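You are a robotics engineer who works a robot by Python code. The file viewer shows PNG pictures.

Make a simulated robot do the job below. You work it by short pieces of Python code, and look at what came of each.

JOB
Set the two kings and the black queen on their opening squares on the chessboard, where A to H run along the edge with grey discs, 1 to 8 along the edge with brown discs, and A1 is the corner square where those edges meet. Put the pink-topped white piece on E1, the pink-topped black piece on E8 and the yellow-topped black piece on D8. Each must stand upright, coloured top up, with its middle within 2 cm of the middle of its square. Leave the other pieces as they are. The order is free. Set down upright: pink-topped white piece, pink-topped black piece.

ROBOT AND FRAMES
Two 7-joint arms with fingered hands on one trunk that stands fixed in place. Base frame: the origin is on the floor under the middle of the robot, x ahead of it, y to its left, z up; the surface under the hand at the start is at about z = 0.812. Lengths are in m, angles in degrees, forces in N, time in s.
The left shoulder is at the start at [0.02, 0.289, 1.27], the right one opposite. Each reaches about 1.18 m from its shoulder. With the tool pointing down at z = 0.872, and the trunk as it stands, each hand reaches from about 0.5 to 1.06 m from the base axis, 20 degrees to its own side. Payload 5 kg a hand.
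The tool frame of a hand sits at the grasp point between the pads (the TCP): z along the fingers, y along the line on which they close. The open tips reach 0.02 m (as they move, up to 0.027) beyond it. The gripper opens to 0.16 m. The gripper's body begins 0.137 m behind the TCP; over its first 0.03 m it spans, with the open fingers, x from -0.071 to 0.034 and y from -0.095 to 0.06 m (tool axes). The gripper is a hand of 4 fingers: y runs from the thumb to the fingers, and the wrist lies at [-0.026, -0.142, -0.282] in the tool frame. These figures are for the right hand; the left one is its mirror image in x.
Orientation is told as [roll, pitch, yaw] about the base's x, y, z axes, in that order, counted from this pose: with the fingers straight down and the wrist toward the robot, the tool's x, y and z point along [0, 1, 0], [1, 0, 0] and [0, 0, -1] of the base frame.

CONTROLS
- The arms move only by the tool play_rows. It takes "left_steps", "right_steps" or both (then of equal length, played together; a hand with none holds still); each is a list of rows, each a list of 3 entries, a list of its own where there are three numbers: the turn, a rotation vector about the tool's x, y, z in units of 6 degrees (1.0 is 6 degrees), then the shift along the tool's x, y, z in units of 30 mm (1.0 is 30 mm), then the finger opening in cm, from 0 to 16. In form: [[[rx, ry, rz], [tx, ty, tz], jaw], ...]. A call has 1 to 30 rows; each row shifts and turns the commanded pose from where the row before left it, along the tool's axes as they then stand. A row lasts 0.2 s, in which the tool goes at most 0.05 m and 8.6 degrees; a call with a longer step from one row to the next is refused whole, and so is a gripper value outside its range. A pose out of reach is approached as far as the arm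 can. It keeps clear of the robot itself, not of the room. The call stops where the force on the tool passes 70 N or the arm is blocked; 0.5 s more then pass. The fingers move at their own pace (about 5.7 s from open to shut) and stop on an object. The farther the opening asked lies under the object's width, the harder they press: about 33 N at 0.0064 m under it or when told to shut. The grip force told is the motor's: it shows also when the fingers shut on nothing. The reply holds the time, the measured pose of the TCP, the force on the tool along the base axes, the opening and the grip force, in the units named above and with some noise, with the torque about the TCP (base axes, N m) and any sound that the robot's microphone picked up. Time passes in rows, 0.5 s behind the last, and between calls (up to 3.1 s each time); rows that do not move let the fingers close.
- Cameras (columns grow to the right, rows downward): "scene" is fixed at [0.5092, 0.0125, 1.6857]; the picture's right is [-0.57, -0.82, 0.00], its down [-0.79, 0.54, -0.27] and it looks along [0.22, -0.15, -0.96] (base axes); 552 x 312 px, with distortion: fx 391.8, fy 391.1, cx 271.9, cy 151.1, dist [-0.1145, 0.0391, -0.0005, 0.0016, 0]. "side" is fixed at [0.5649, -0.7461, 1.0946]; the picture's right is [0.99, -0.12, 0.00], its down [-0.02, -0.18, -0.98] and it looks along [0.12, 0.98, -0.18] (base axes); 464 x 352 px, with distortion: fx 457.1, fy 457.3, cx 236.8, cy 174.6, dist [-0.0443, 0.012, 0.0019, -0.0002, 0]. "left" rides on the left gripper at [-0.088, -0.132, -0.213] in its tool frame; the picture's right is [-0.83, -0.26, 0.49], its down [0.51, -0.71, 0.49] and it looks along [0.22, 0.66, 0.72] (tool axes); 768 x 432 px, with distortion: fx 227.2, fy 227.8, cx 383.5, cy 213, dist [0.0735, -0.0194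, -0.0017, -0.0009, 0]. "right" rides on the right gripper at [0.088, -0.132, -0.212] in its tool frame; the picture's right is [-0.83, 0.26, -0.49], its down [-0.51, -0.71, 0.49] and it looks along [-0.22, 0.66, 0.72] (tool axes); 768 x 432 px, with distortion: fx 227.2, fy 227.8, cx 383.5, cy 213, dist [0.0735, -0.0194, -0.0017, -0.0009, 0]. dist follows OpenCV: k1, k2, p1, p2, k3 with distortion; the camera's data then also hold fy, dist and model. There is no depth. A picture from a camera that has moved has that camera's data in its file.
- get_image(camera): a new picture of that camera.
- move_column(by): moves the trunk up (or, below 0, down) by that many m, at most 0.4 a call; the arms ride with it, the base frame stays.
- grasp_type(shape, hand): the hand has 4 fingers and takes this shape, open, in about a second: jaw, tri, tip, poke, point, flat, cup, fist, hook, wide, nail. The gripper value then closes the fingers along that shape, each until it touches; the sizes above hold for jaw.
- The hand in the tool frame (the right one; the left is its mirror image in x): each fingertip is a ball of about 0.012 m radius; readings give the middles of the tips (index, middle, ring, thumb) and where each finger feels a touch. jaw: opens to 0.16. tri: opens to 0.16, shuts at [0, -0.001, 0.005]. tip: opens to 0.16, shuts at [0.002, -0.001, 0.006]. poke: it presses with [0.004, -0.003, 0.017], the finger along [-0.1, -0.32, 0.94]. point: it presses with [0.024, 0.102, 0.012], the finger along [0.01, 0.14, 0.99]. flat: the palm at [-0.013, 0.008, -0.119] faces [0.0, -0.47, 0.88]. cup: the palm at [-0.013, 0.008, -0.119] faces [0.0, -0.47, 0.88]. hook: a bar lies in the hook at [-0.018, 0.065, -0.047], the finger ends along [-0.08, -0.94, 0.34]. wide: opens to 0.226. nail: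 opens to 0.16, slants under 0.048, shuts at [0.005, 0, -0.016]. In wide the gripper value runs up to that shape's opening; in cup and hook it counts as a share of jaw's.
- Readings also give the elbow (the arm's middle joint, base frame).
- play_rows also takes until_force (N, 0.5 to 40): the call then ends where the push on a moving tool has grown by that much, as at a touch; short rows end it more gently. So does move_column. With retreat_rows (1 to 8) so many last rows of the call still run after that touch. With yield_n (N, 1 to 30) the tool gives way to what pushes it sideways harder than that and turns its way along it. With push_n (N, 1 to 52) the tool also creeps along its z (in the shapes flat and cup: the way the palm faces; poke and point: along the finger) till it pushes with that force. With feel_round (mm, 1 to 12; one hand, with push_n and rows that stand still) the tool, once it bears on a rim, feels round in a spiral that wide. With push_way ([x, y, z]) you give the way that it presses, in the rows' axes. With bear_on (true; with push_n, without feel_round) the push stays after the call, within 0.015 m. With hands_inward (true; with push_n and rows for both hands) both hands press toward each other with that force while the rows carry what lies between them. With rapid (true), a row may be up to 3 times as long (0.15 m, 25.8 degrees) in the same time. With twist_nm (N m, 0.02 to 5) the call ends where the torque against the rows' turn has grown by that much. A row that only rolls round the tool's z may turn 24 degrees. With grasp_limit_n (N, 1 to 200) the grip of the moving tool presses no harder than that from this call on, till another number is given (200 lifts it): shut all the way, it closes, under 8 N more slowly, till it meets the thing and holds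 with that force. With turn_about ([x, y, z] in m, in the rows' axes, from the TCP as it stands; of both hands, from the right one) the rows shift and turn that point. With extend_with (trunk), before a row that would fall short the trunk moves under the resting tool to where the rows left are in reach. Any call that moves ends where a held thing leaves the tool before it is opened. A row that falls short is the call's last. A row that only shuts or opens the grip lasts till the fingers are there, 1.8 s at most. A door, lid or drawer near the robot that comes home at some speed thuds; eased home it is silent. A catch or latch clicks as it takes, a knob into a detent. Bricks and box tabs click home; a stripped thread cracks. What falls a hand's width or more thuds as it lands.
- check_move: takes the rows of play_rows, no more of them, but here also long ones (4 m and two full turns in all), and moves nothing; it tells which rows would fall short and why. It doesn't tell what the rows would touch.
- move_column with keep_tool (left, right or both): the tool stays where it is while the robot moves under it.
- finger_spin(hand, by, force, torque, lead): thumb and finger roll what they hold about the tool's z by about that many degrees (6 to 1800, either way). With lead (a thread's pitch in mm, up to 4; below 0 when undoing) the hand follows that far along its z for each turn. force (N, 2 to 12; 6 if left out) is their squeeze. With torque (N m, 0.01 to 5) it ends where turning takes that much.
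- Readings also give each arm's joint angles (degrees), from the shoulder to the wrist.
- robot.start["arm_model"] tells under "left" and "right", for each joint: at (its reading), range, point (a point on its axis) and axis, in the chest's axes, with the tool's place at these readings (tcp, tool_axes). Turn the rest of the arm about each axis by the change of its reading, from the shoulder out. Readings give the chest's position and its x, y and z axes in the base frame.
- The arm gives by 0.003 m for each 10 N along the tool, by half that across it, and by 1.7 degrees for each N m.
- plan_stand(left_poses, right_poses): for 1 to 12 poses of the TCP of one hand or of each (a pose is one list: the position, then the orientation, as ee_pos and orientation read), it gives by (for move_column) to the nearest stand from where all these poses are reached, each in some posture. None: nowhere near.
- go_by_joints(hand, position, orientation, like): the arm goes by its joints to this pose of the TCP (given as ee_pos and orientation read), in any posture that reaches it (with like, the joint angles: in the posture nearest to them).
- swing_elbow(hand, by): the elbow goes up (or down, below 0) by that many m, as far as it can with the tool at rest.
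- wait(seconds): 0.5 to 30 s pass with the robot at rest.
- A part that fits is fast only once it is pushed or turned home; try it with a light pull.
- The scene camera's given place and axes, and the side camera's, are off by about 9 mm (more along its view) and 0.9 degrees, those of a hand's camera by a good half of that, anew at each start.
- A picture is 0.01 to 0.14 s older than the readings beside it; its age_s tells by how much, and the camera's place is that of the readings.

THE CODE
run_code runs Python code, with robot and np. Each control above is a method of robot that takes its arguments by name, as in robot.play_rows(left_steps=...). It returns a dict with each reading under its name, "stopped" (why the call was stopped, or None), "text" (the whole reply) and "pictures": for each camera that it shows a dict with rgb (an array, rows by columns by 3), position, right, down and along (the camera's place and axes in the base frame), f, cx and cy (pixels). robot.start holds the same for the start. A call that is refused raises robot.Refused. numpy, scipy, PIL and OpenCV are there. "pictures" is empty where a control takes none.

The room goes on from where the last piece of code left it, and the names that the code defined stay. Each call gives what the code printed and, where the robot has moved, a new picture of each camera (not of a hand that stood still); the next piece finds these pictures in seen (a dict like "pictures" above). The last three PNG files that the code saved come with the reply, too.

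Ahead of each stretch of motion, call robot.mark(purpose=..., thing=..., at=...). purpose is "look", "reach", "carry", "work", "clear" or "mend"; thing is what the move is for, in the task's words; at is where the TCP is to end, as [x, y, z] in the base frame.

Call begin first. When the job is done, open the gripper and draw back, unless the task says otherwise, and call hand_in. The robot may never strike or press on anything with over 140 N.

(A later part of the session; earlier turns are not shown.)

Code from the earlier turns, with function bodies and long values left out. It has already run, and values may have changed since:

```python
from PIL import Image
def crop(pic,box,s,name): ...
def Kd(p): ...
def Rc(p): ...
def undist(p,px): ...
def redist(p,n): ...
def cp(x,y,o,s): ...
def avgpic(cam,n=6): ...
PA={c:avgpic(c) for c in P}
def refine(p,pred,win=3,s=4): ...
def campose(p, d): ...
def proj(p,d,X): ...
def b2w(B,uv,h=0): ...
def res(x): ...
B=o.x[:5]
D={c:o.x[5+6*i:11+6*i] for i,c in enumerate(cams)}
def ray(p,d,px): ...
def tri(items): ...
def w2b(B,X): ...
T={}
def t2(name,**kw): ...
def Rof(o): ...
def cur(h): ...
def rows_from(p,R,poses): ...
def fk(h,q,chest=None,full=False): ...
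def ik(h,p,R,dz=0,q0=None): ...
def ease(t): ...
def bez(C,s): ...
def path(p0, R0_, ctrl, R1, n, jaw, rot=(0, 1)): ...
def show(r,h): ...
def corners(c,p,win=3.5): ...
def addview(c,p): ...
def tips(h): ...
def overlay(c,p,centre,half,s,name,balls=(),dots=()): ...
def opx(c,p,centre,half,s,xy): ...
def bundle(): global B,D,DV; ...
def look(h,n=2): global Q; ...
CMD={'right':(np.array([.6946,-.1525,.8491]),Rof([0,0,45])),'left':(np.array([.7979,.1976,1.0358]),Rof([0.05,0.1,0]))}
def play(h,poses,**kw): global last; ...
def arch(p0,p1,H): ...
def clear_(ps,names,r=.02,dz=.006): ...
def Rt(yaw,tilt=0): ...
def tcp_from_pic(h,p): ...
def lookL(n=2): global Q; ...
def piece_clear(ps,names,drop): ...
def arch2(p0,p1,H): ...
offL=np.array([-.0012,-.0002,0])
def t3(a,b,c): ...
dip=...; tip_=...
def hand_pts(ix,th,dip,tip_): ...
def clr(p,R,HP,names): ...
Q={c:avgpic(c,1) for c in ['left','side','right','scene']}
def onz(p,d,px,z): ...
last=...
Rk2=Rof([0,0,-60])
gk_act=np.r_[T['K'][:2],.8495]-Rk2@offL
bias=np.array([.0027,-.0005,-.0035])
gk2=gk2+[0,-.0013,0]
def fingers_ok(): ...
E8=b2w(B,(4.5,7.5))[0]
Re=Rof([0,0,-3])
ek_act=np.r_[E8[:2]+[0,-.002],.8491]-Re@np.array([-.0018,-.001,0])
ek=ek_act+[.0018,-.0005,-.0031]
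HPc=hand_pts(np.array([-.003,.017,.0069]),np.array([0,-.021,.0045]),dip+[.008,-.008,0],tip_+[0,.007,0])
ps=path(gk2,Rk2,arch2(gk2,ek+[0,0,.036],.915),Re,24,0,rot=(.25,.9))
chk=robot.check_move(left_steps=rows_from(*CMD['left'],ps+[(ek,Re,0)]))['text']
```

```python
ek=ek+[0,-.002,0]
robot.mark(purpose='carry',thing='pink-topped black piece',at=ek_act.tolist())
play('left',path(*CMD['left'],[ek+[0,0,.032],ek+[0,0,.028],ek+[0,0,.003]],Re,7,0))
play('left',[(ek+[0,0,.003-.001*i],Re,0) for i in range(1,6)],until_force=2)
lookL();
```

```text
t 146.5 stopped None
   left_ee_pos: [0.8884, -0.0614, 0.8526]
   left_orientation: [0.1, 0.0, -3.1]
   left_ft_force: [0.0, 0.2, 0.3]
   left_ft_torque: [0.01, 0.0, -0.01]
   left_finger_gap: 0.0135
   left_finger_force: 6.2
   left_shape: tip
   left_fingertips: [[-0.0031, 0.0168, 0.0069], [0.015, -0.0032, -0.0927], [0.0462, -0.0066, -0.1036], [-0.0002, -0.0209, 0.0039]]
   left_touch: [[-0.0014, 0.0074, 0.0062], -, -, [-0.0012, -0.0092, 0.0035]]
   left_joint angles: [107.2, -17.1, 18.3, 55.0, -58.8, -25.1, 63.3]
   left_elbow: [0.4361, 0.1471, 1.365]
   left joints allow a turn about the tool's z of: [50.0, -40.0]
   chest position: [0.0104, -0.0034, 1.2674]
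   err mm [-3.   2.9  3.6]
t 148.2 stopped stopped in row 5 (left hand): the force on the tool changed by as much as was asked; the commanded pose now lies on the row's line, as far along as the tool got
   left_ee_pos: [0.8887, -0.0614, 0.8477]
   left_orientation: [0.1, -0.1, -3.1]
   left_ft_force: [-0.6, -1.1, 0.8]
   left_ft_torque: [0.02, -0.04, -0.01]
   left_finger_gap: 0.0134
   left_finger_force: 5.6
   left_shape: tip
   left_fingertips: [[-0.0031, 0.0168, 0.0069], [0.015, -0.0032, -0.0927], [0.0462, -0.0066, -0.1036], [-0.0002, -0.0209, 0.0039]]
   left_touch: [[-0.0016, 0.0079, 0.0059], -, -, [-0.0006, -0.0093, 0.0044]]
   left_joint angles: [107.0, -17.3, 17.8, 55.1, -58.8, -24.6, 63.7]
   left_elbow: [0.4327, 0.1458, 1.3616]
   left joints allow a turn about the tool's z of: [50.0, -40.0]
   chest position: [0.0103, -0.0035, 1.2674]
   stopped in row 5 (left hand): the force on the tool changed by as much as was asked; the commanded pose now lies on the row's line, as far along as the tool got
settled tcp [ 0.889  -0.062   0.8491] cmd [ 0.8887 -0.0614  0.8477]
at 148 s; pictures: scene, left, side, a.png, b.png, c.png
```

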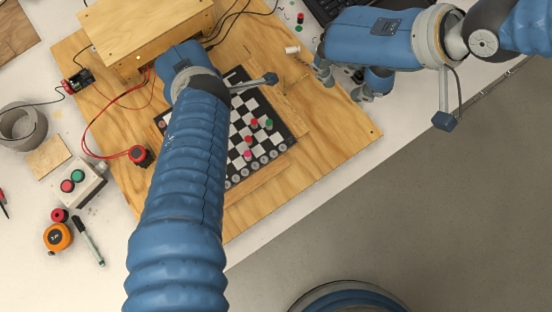

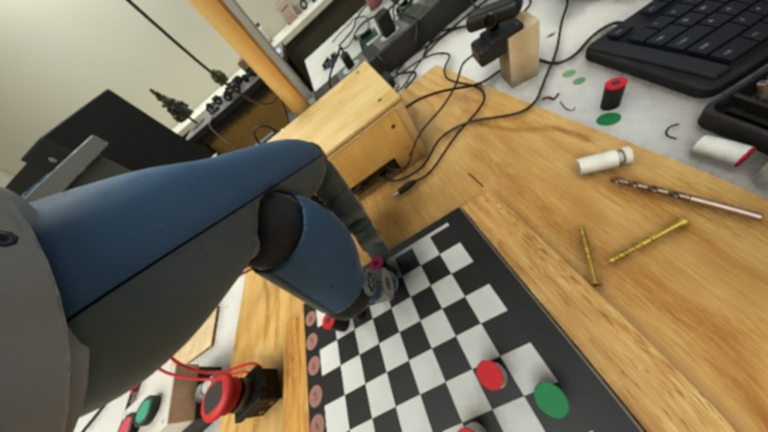

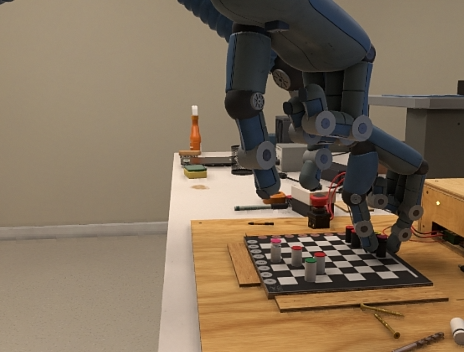

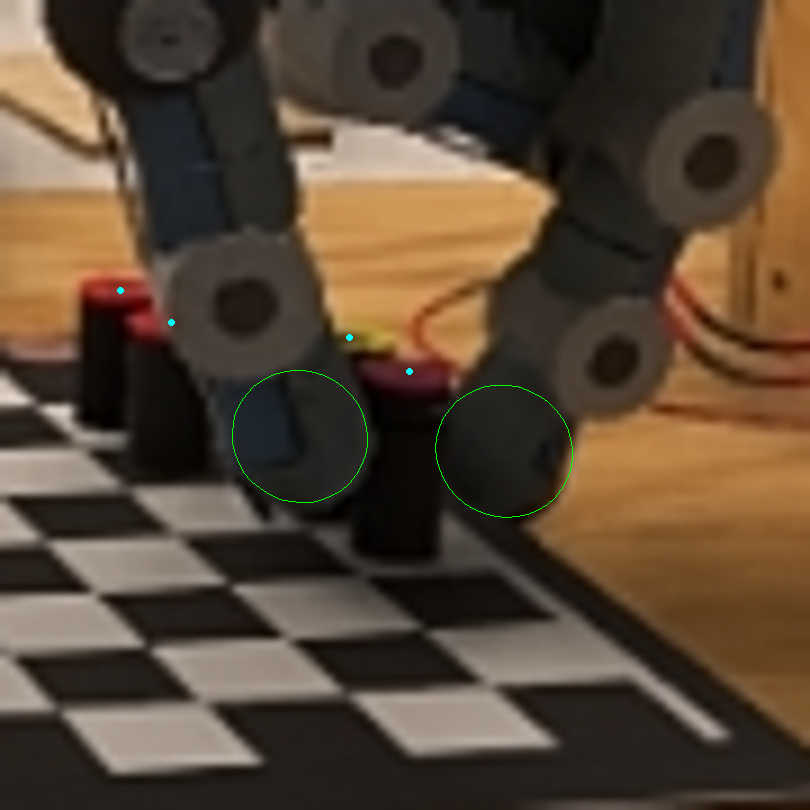

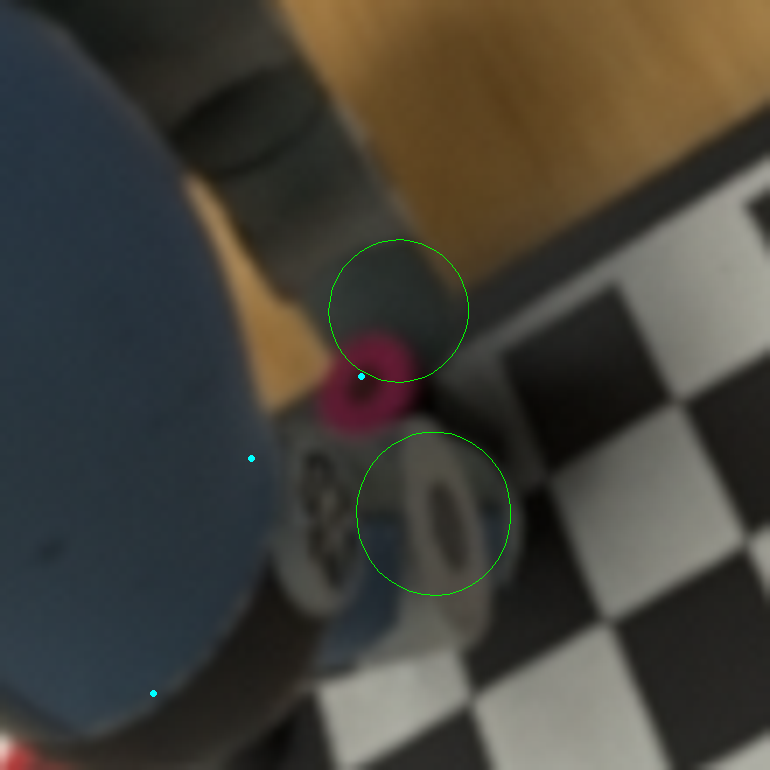

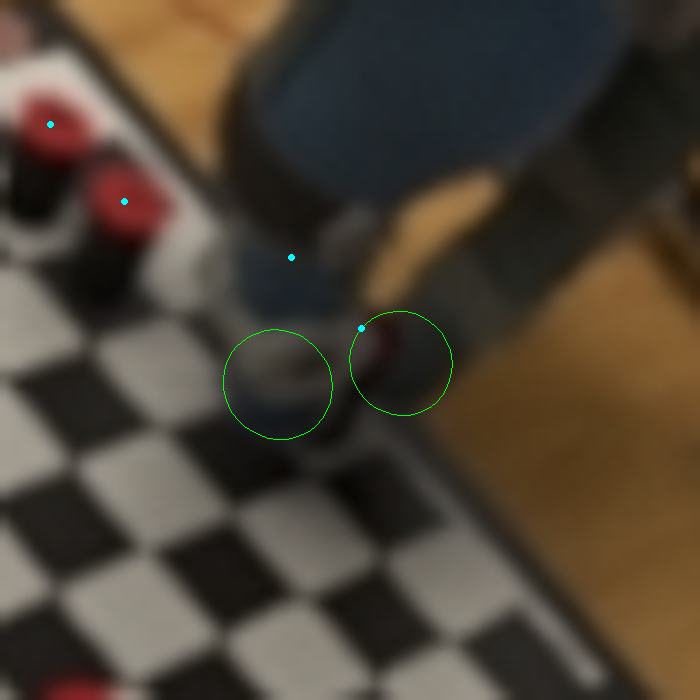

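```python
p0,Rl=CMD['left']; parkL=np.array([.81,.17,1.03])
robot.mark(purpose='clear',thing='pink-topped black piece',at=parkL.tolist())
ps=path(p0,Rl,[p0+[0,0,.1],p0+[0,0,.11],p0+[0,0,.12],p0+[0,0,.16],parkL],Rl,20,4.2)
print(clear_(ps,['K','Y','rC7'],r=.033))
play('left',[(p0,Rl,4.2)]*2+ps)
Q={c:avgpic(c,3) for c in ['right','side','scene','left']}
tg=[b2w(B,(4.5,.5),.0351)[0],b2w(B,(4.5,7.5),.0343)[0],b2w(B,(3.5,7.5),.0335)[0]]+[T[k] for k in ['rB7','rC7','G','rG3','rF2']]
overlay('side',Q['side'],b2w(B,(4,4))[0],75,6,'a.png',(),tg)
overlay('scene',Q['scene'],b2w(B,(4,4))[0],75,6,'b.png',(),tg)
def blob(c,X,col):
    u=proj(Q[c],D[c],X)[0]; im=np.asarray(Q[c]['rgb'],float); yy,xx=np.mgrid[:im.shape[0],:im.shape[1]]
    s=(np.minimum(im[...,0]-im[...,1]-30,3*(im[...,2]-im[...,1])) if col=='pink' else np.minimum(im[...,1]-im[...,2]-50,3*(im[...,1]-.82*im[...,0])))
    w=np.clip(s,0,None)*(np.hypot(xx-u[0],yy-u[1])<9); return np.array([(w*xx).sum(),(w*yy).sum()])/w.sum()
for n,X,col in zip(['white king E1','black king E8','queen D8'],tg,['pink','pink','yellow']):
    Y_,e=tri([(Q[c],D[c],blob(c,X,col)) for c in ['scene','side','right']]); print(n,'offset mm',((Y_-X)*1000).round(1),np.array(e))
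df=np.abs(Q['scene']['rgb']/Q['scene']['rgb'].mean()-PA['scene']['rgb']/PA['scene']['rgb'].mean()).max(2)
Image.fromarray(np.clip(df*400,0,255).astype(np.uint8)).resize((1104,624)).save('c.png')
```

```text
{'K': np.float64(12.3), 'Y': np.float64(16.8), 'rC7': np.float64(29.7)}
t 154.2 stopped None
   left_ee_pos: [0.8102, 0.1696, 1.0316]
   left_orientation: [0.1, -0.1, -3.1]
   left_ft_force: [-1.3, -0.2, -0.1]
   left_ft_torque: [0.02, 0.01, -0.01]
   left_finger_gap: 0.0432
   left_finger_force: 0.0
   left_shape: tip
   left_fingertips: [[-0.0018, 0.0343, 0.0076], [0.0161, -0.0054, -0.0742], [0.0449, -0.0108, -0.0877], [0.0001, -0.0346, 0.0042]]
   left_joint angles: [137.1, 3.5, 14.8, 92.5, -61.3, -15.2, 57.0]
   left_elbow: [0.3466, 0.3092, 1.5739]
   left joints allow a turn about the tool's z of: [100.0, -110.0]
   chest position: [0.0099, -0.0023, 1.2678]
   err mm [ 0.2 -0.4  1.6]
white king E1 offset mm [-0.7  1.3  0.1] [0.3  0.47 0.89]
black king E8 offset mm [-1.5 -0.9 -0.8] [0.25 0.31 0.26]
queen D8 offset mm [-3.  -2.3 -0.5] [0.44 0.97 0.47]
at 154 s; pictures: scene, left, side, a.png, b.png, c.png
```

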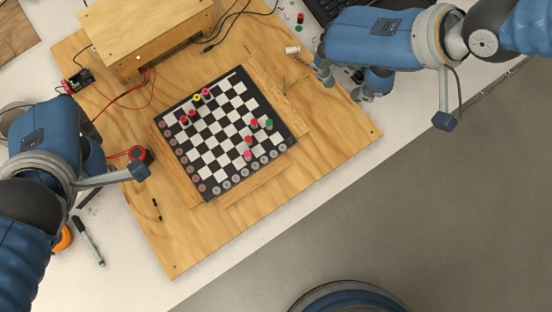

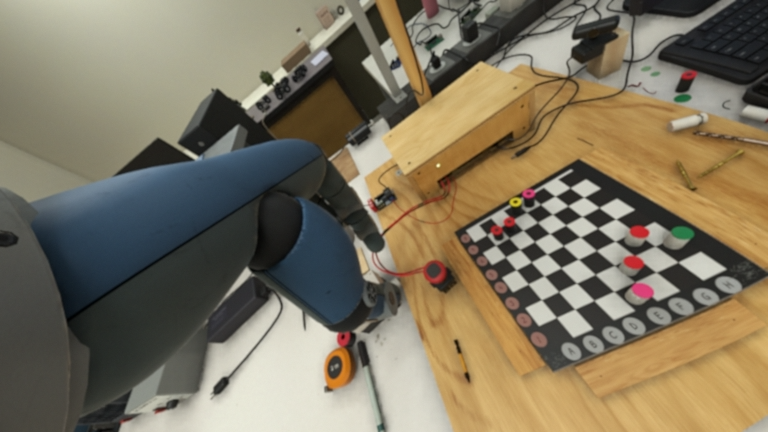

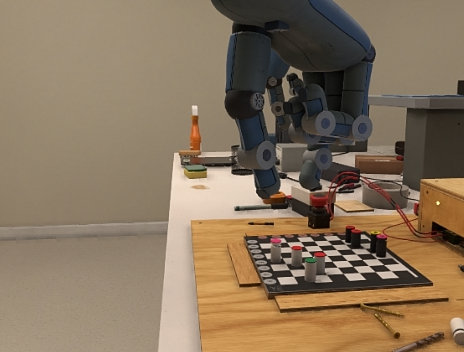

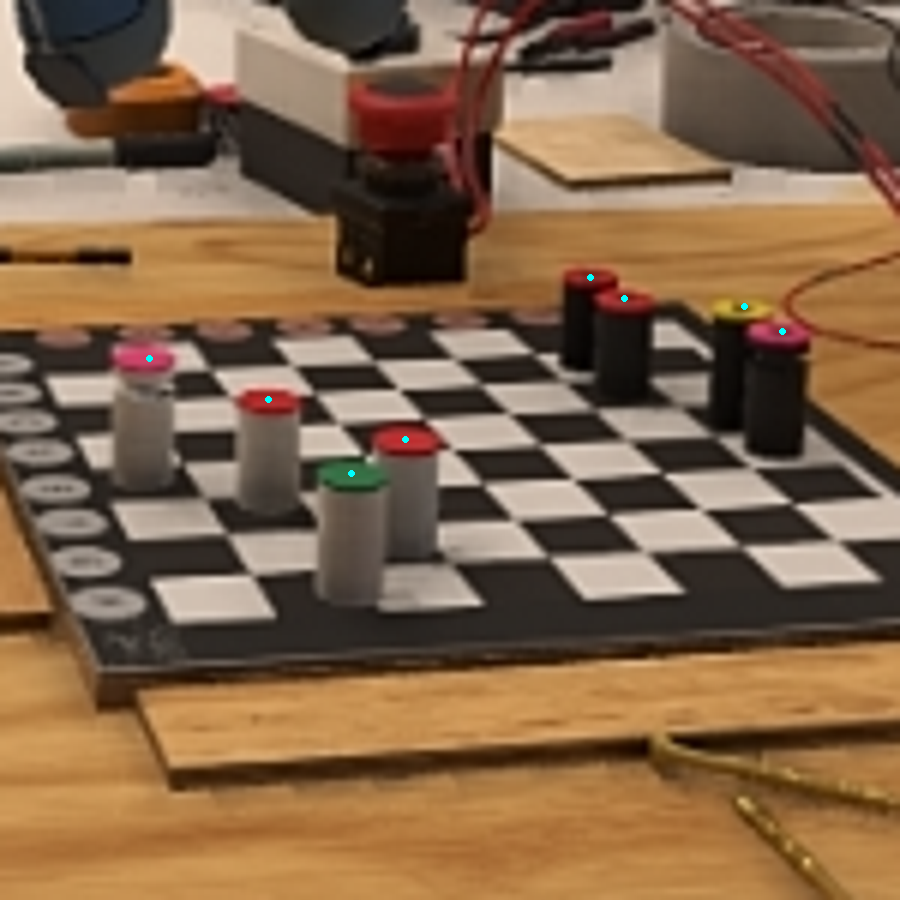

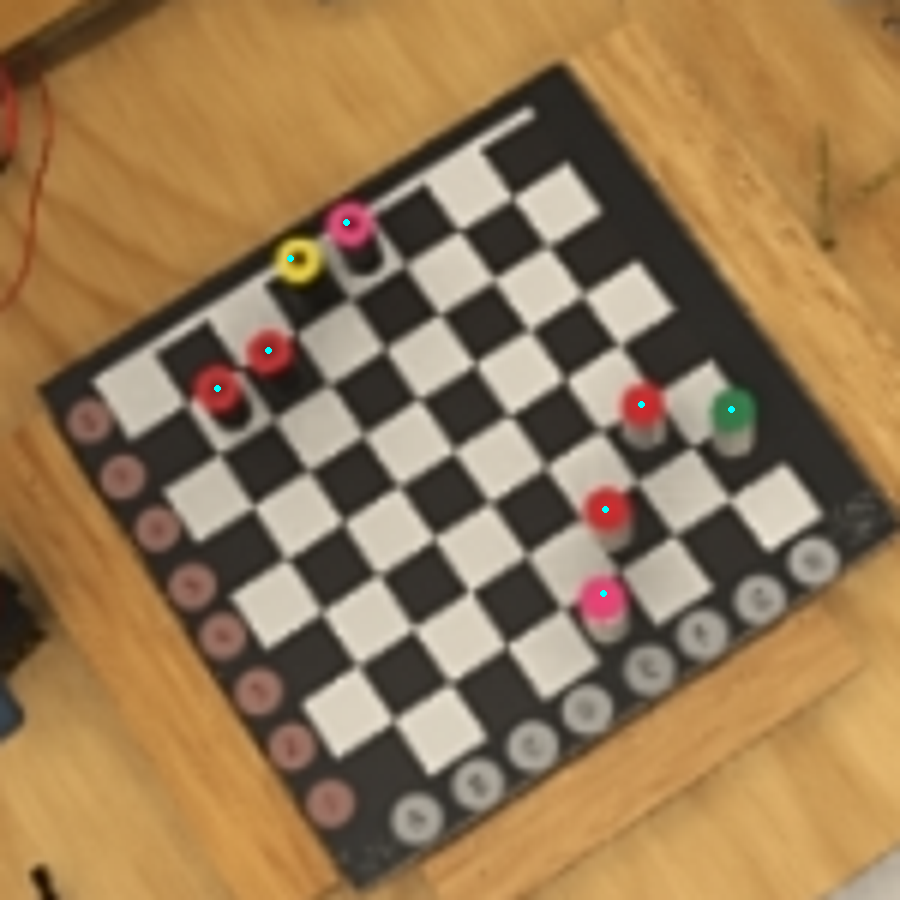

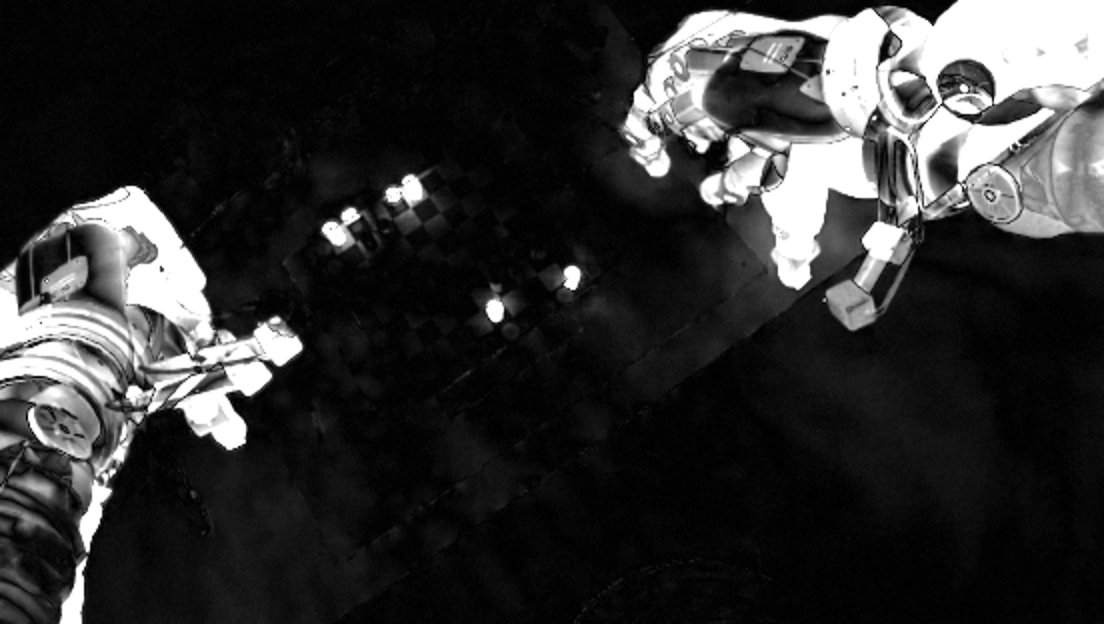

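Request:
hand_in()

```text
Handed in.
```

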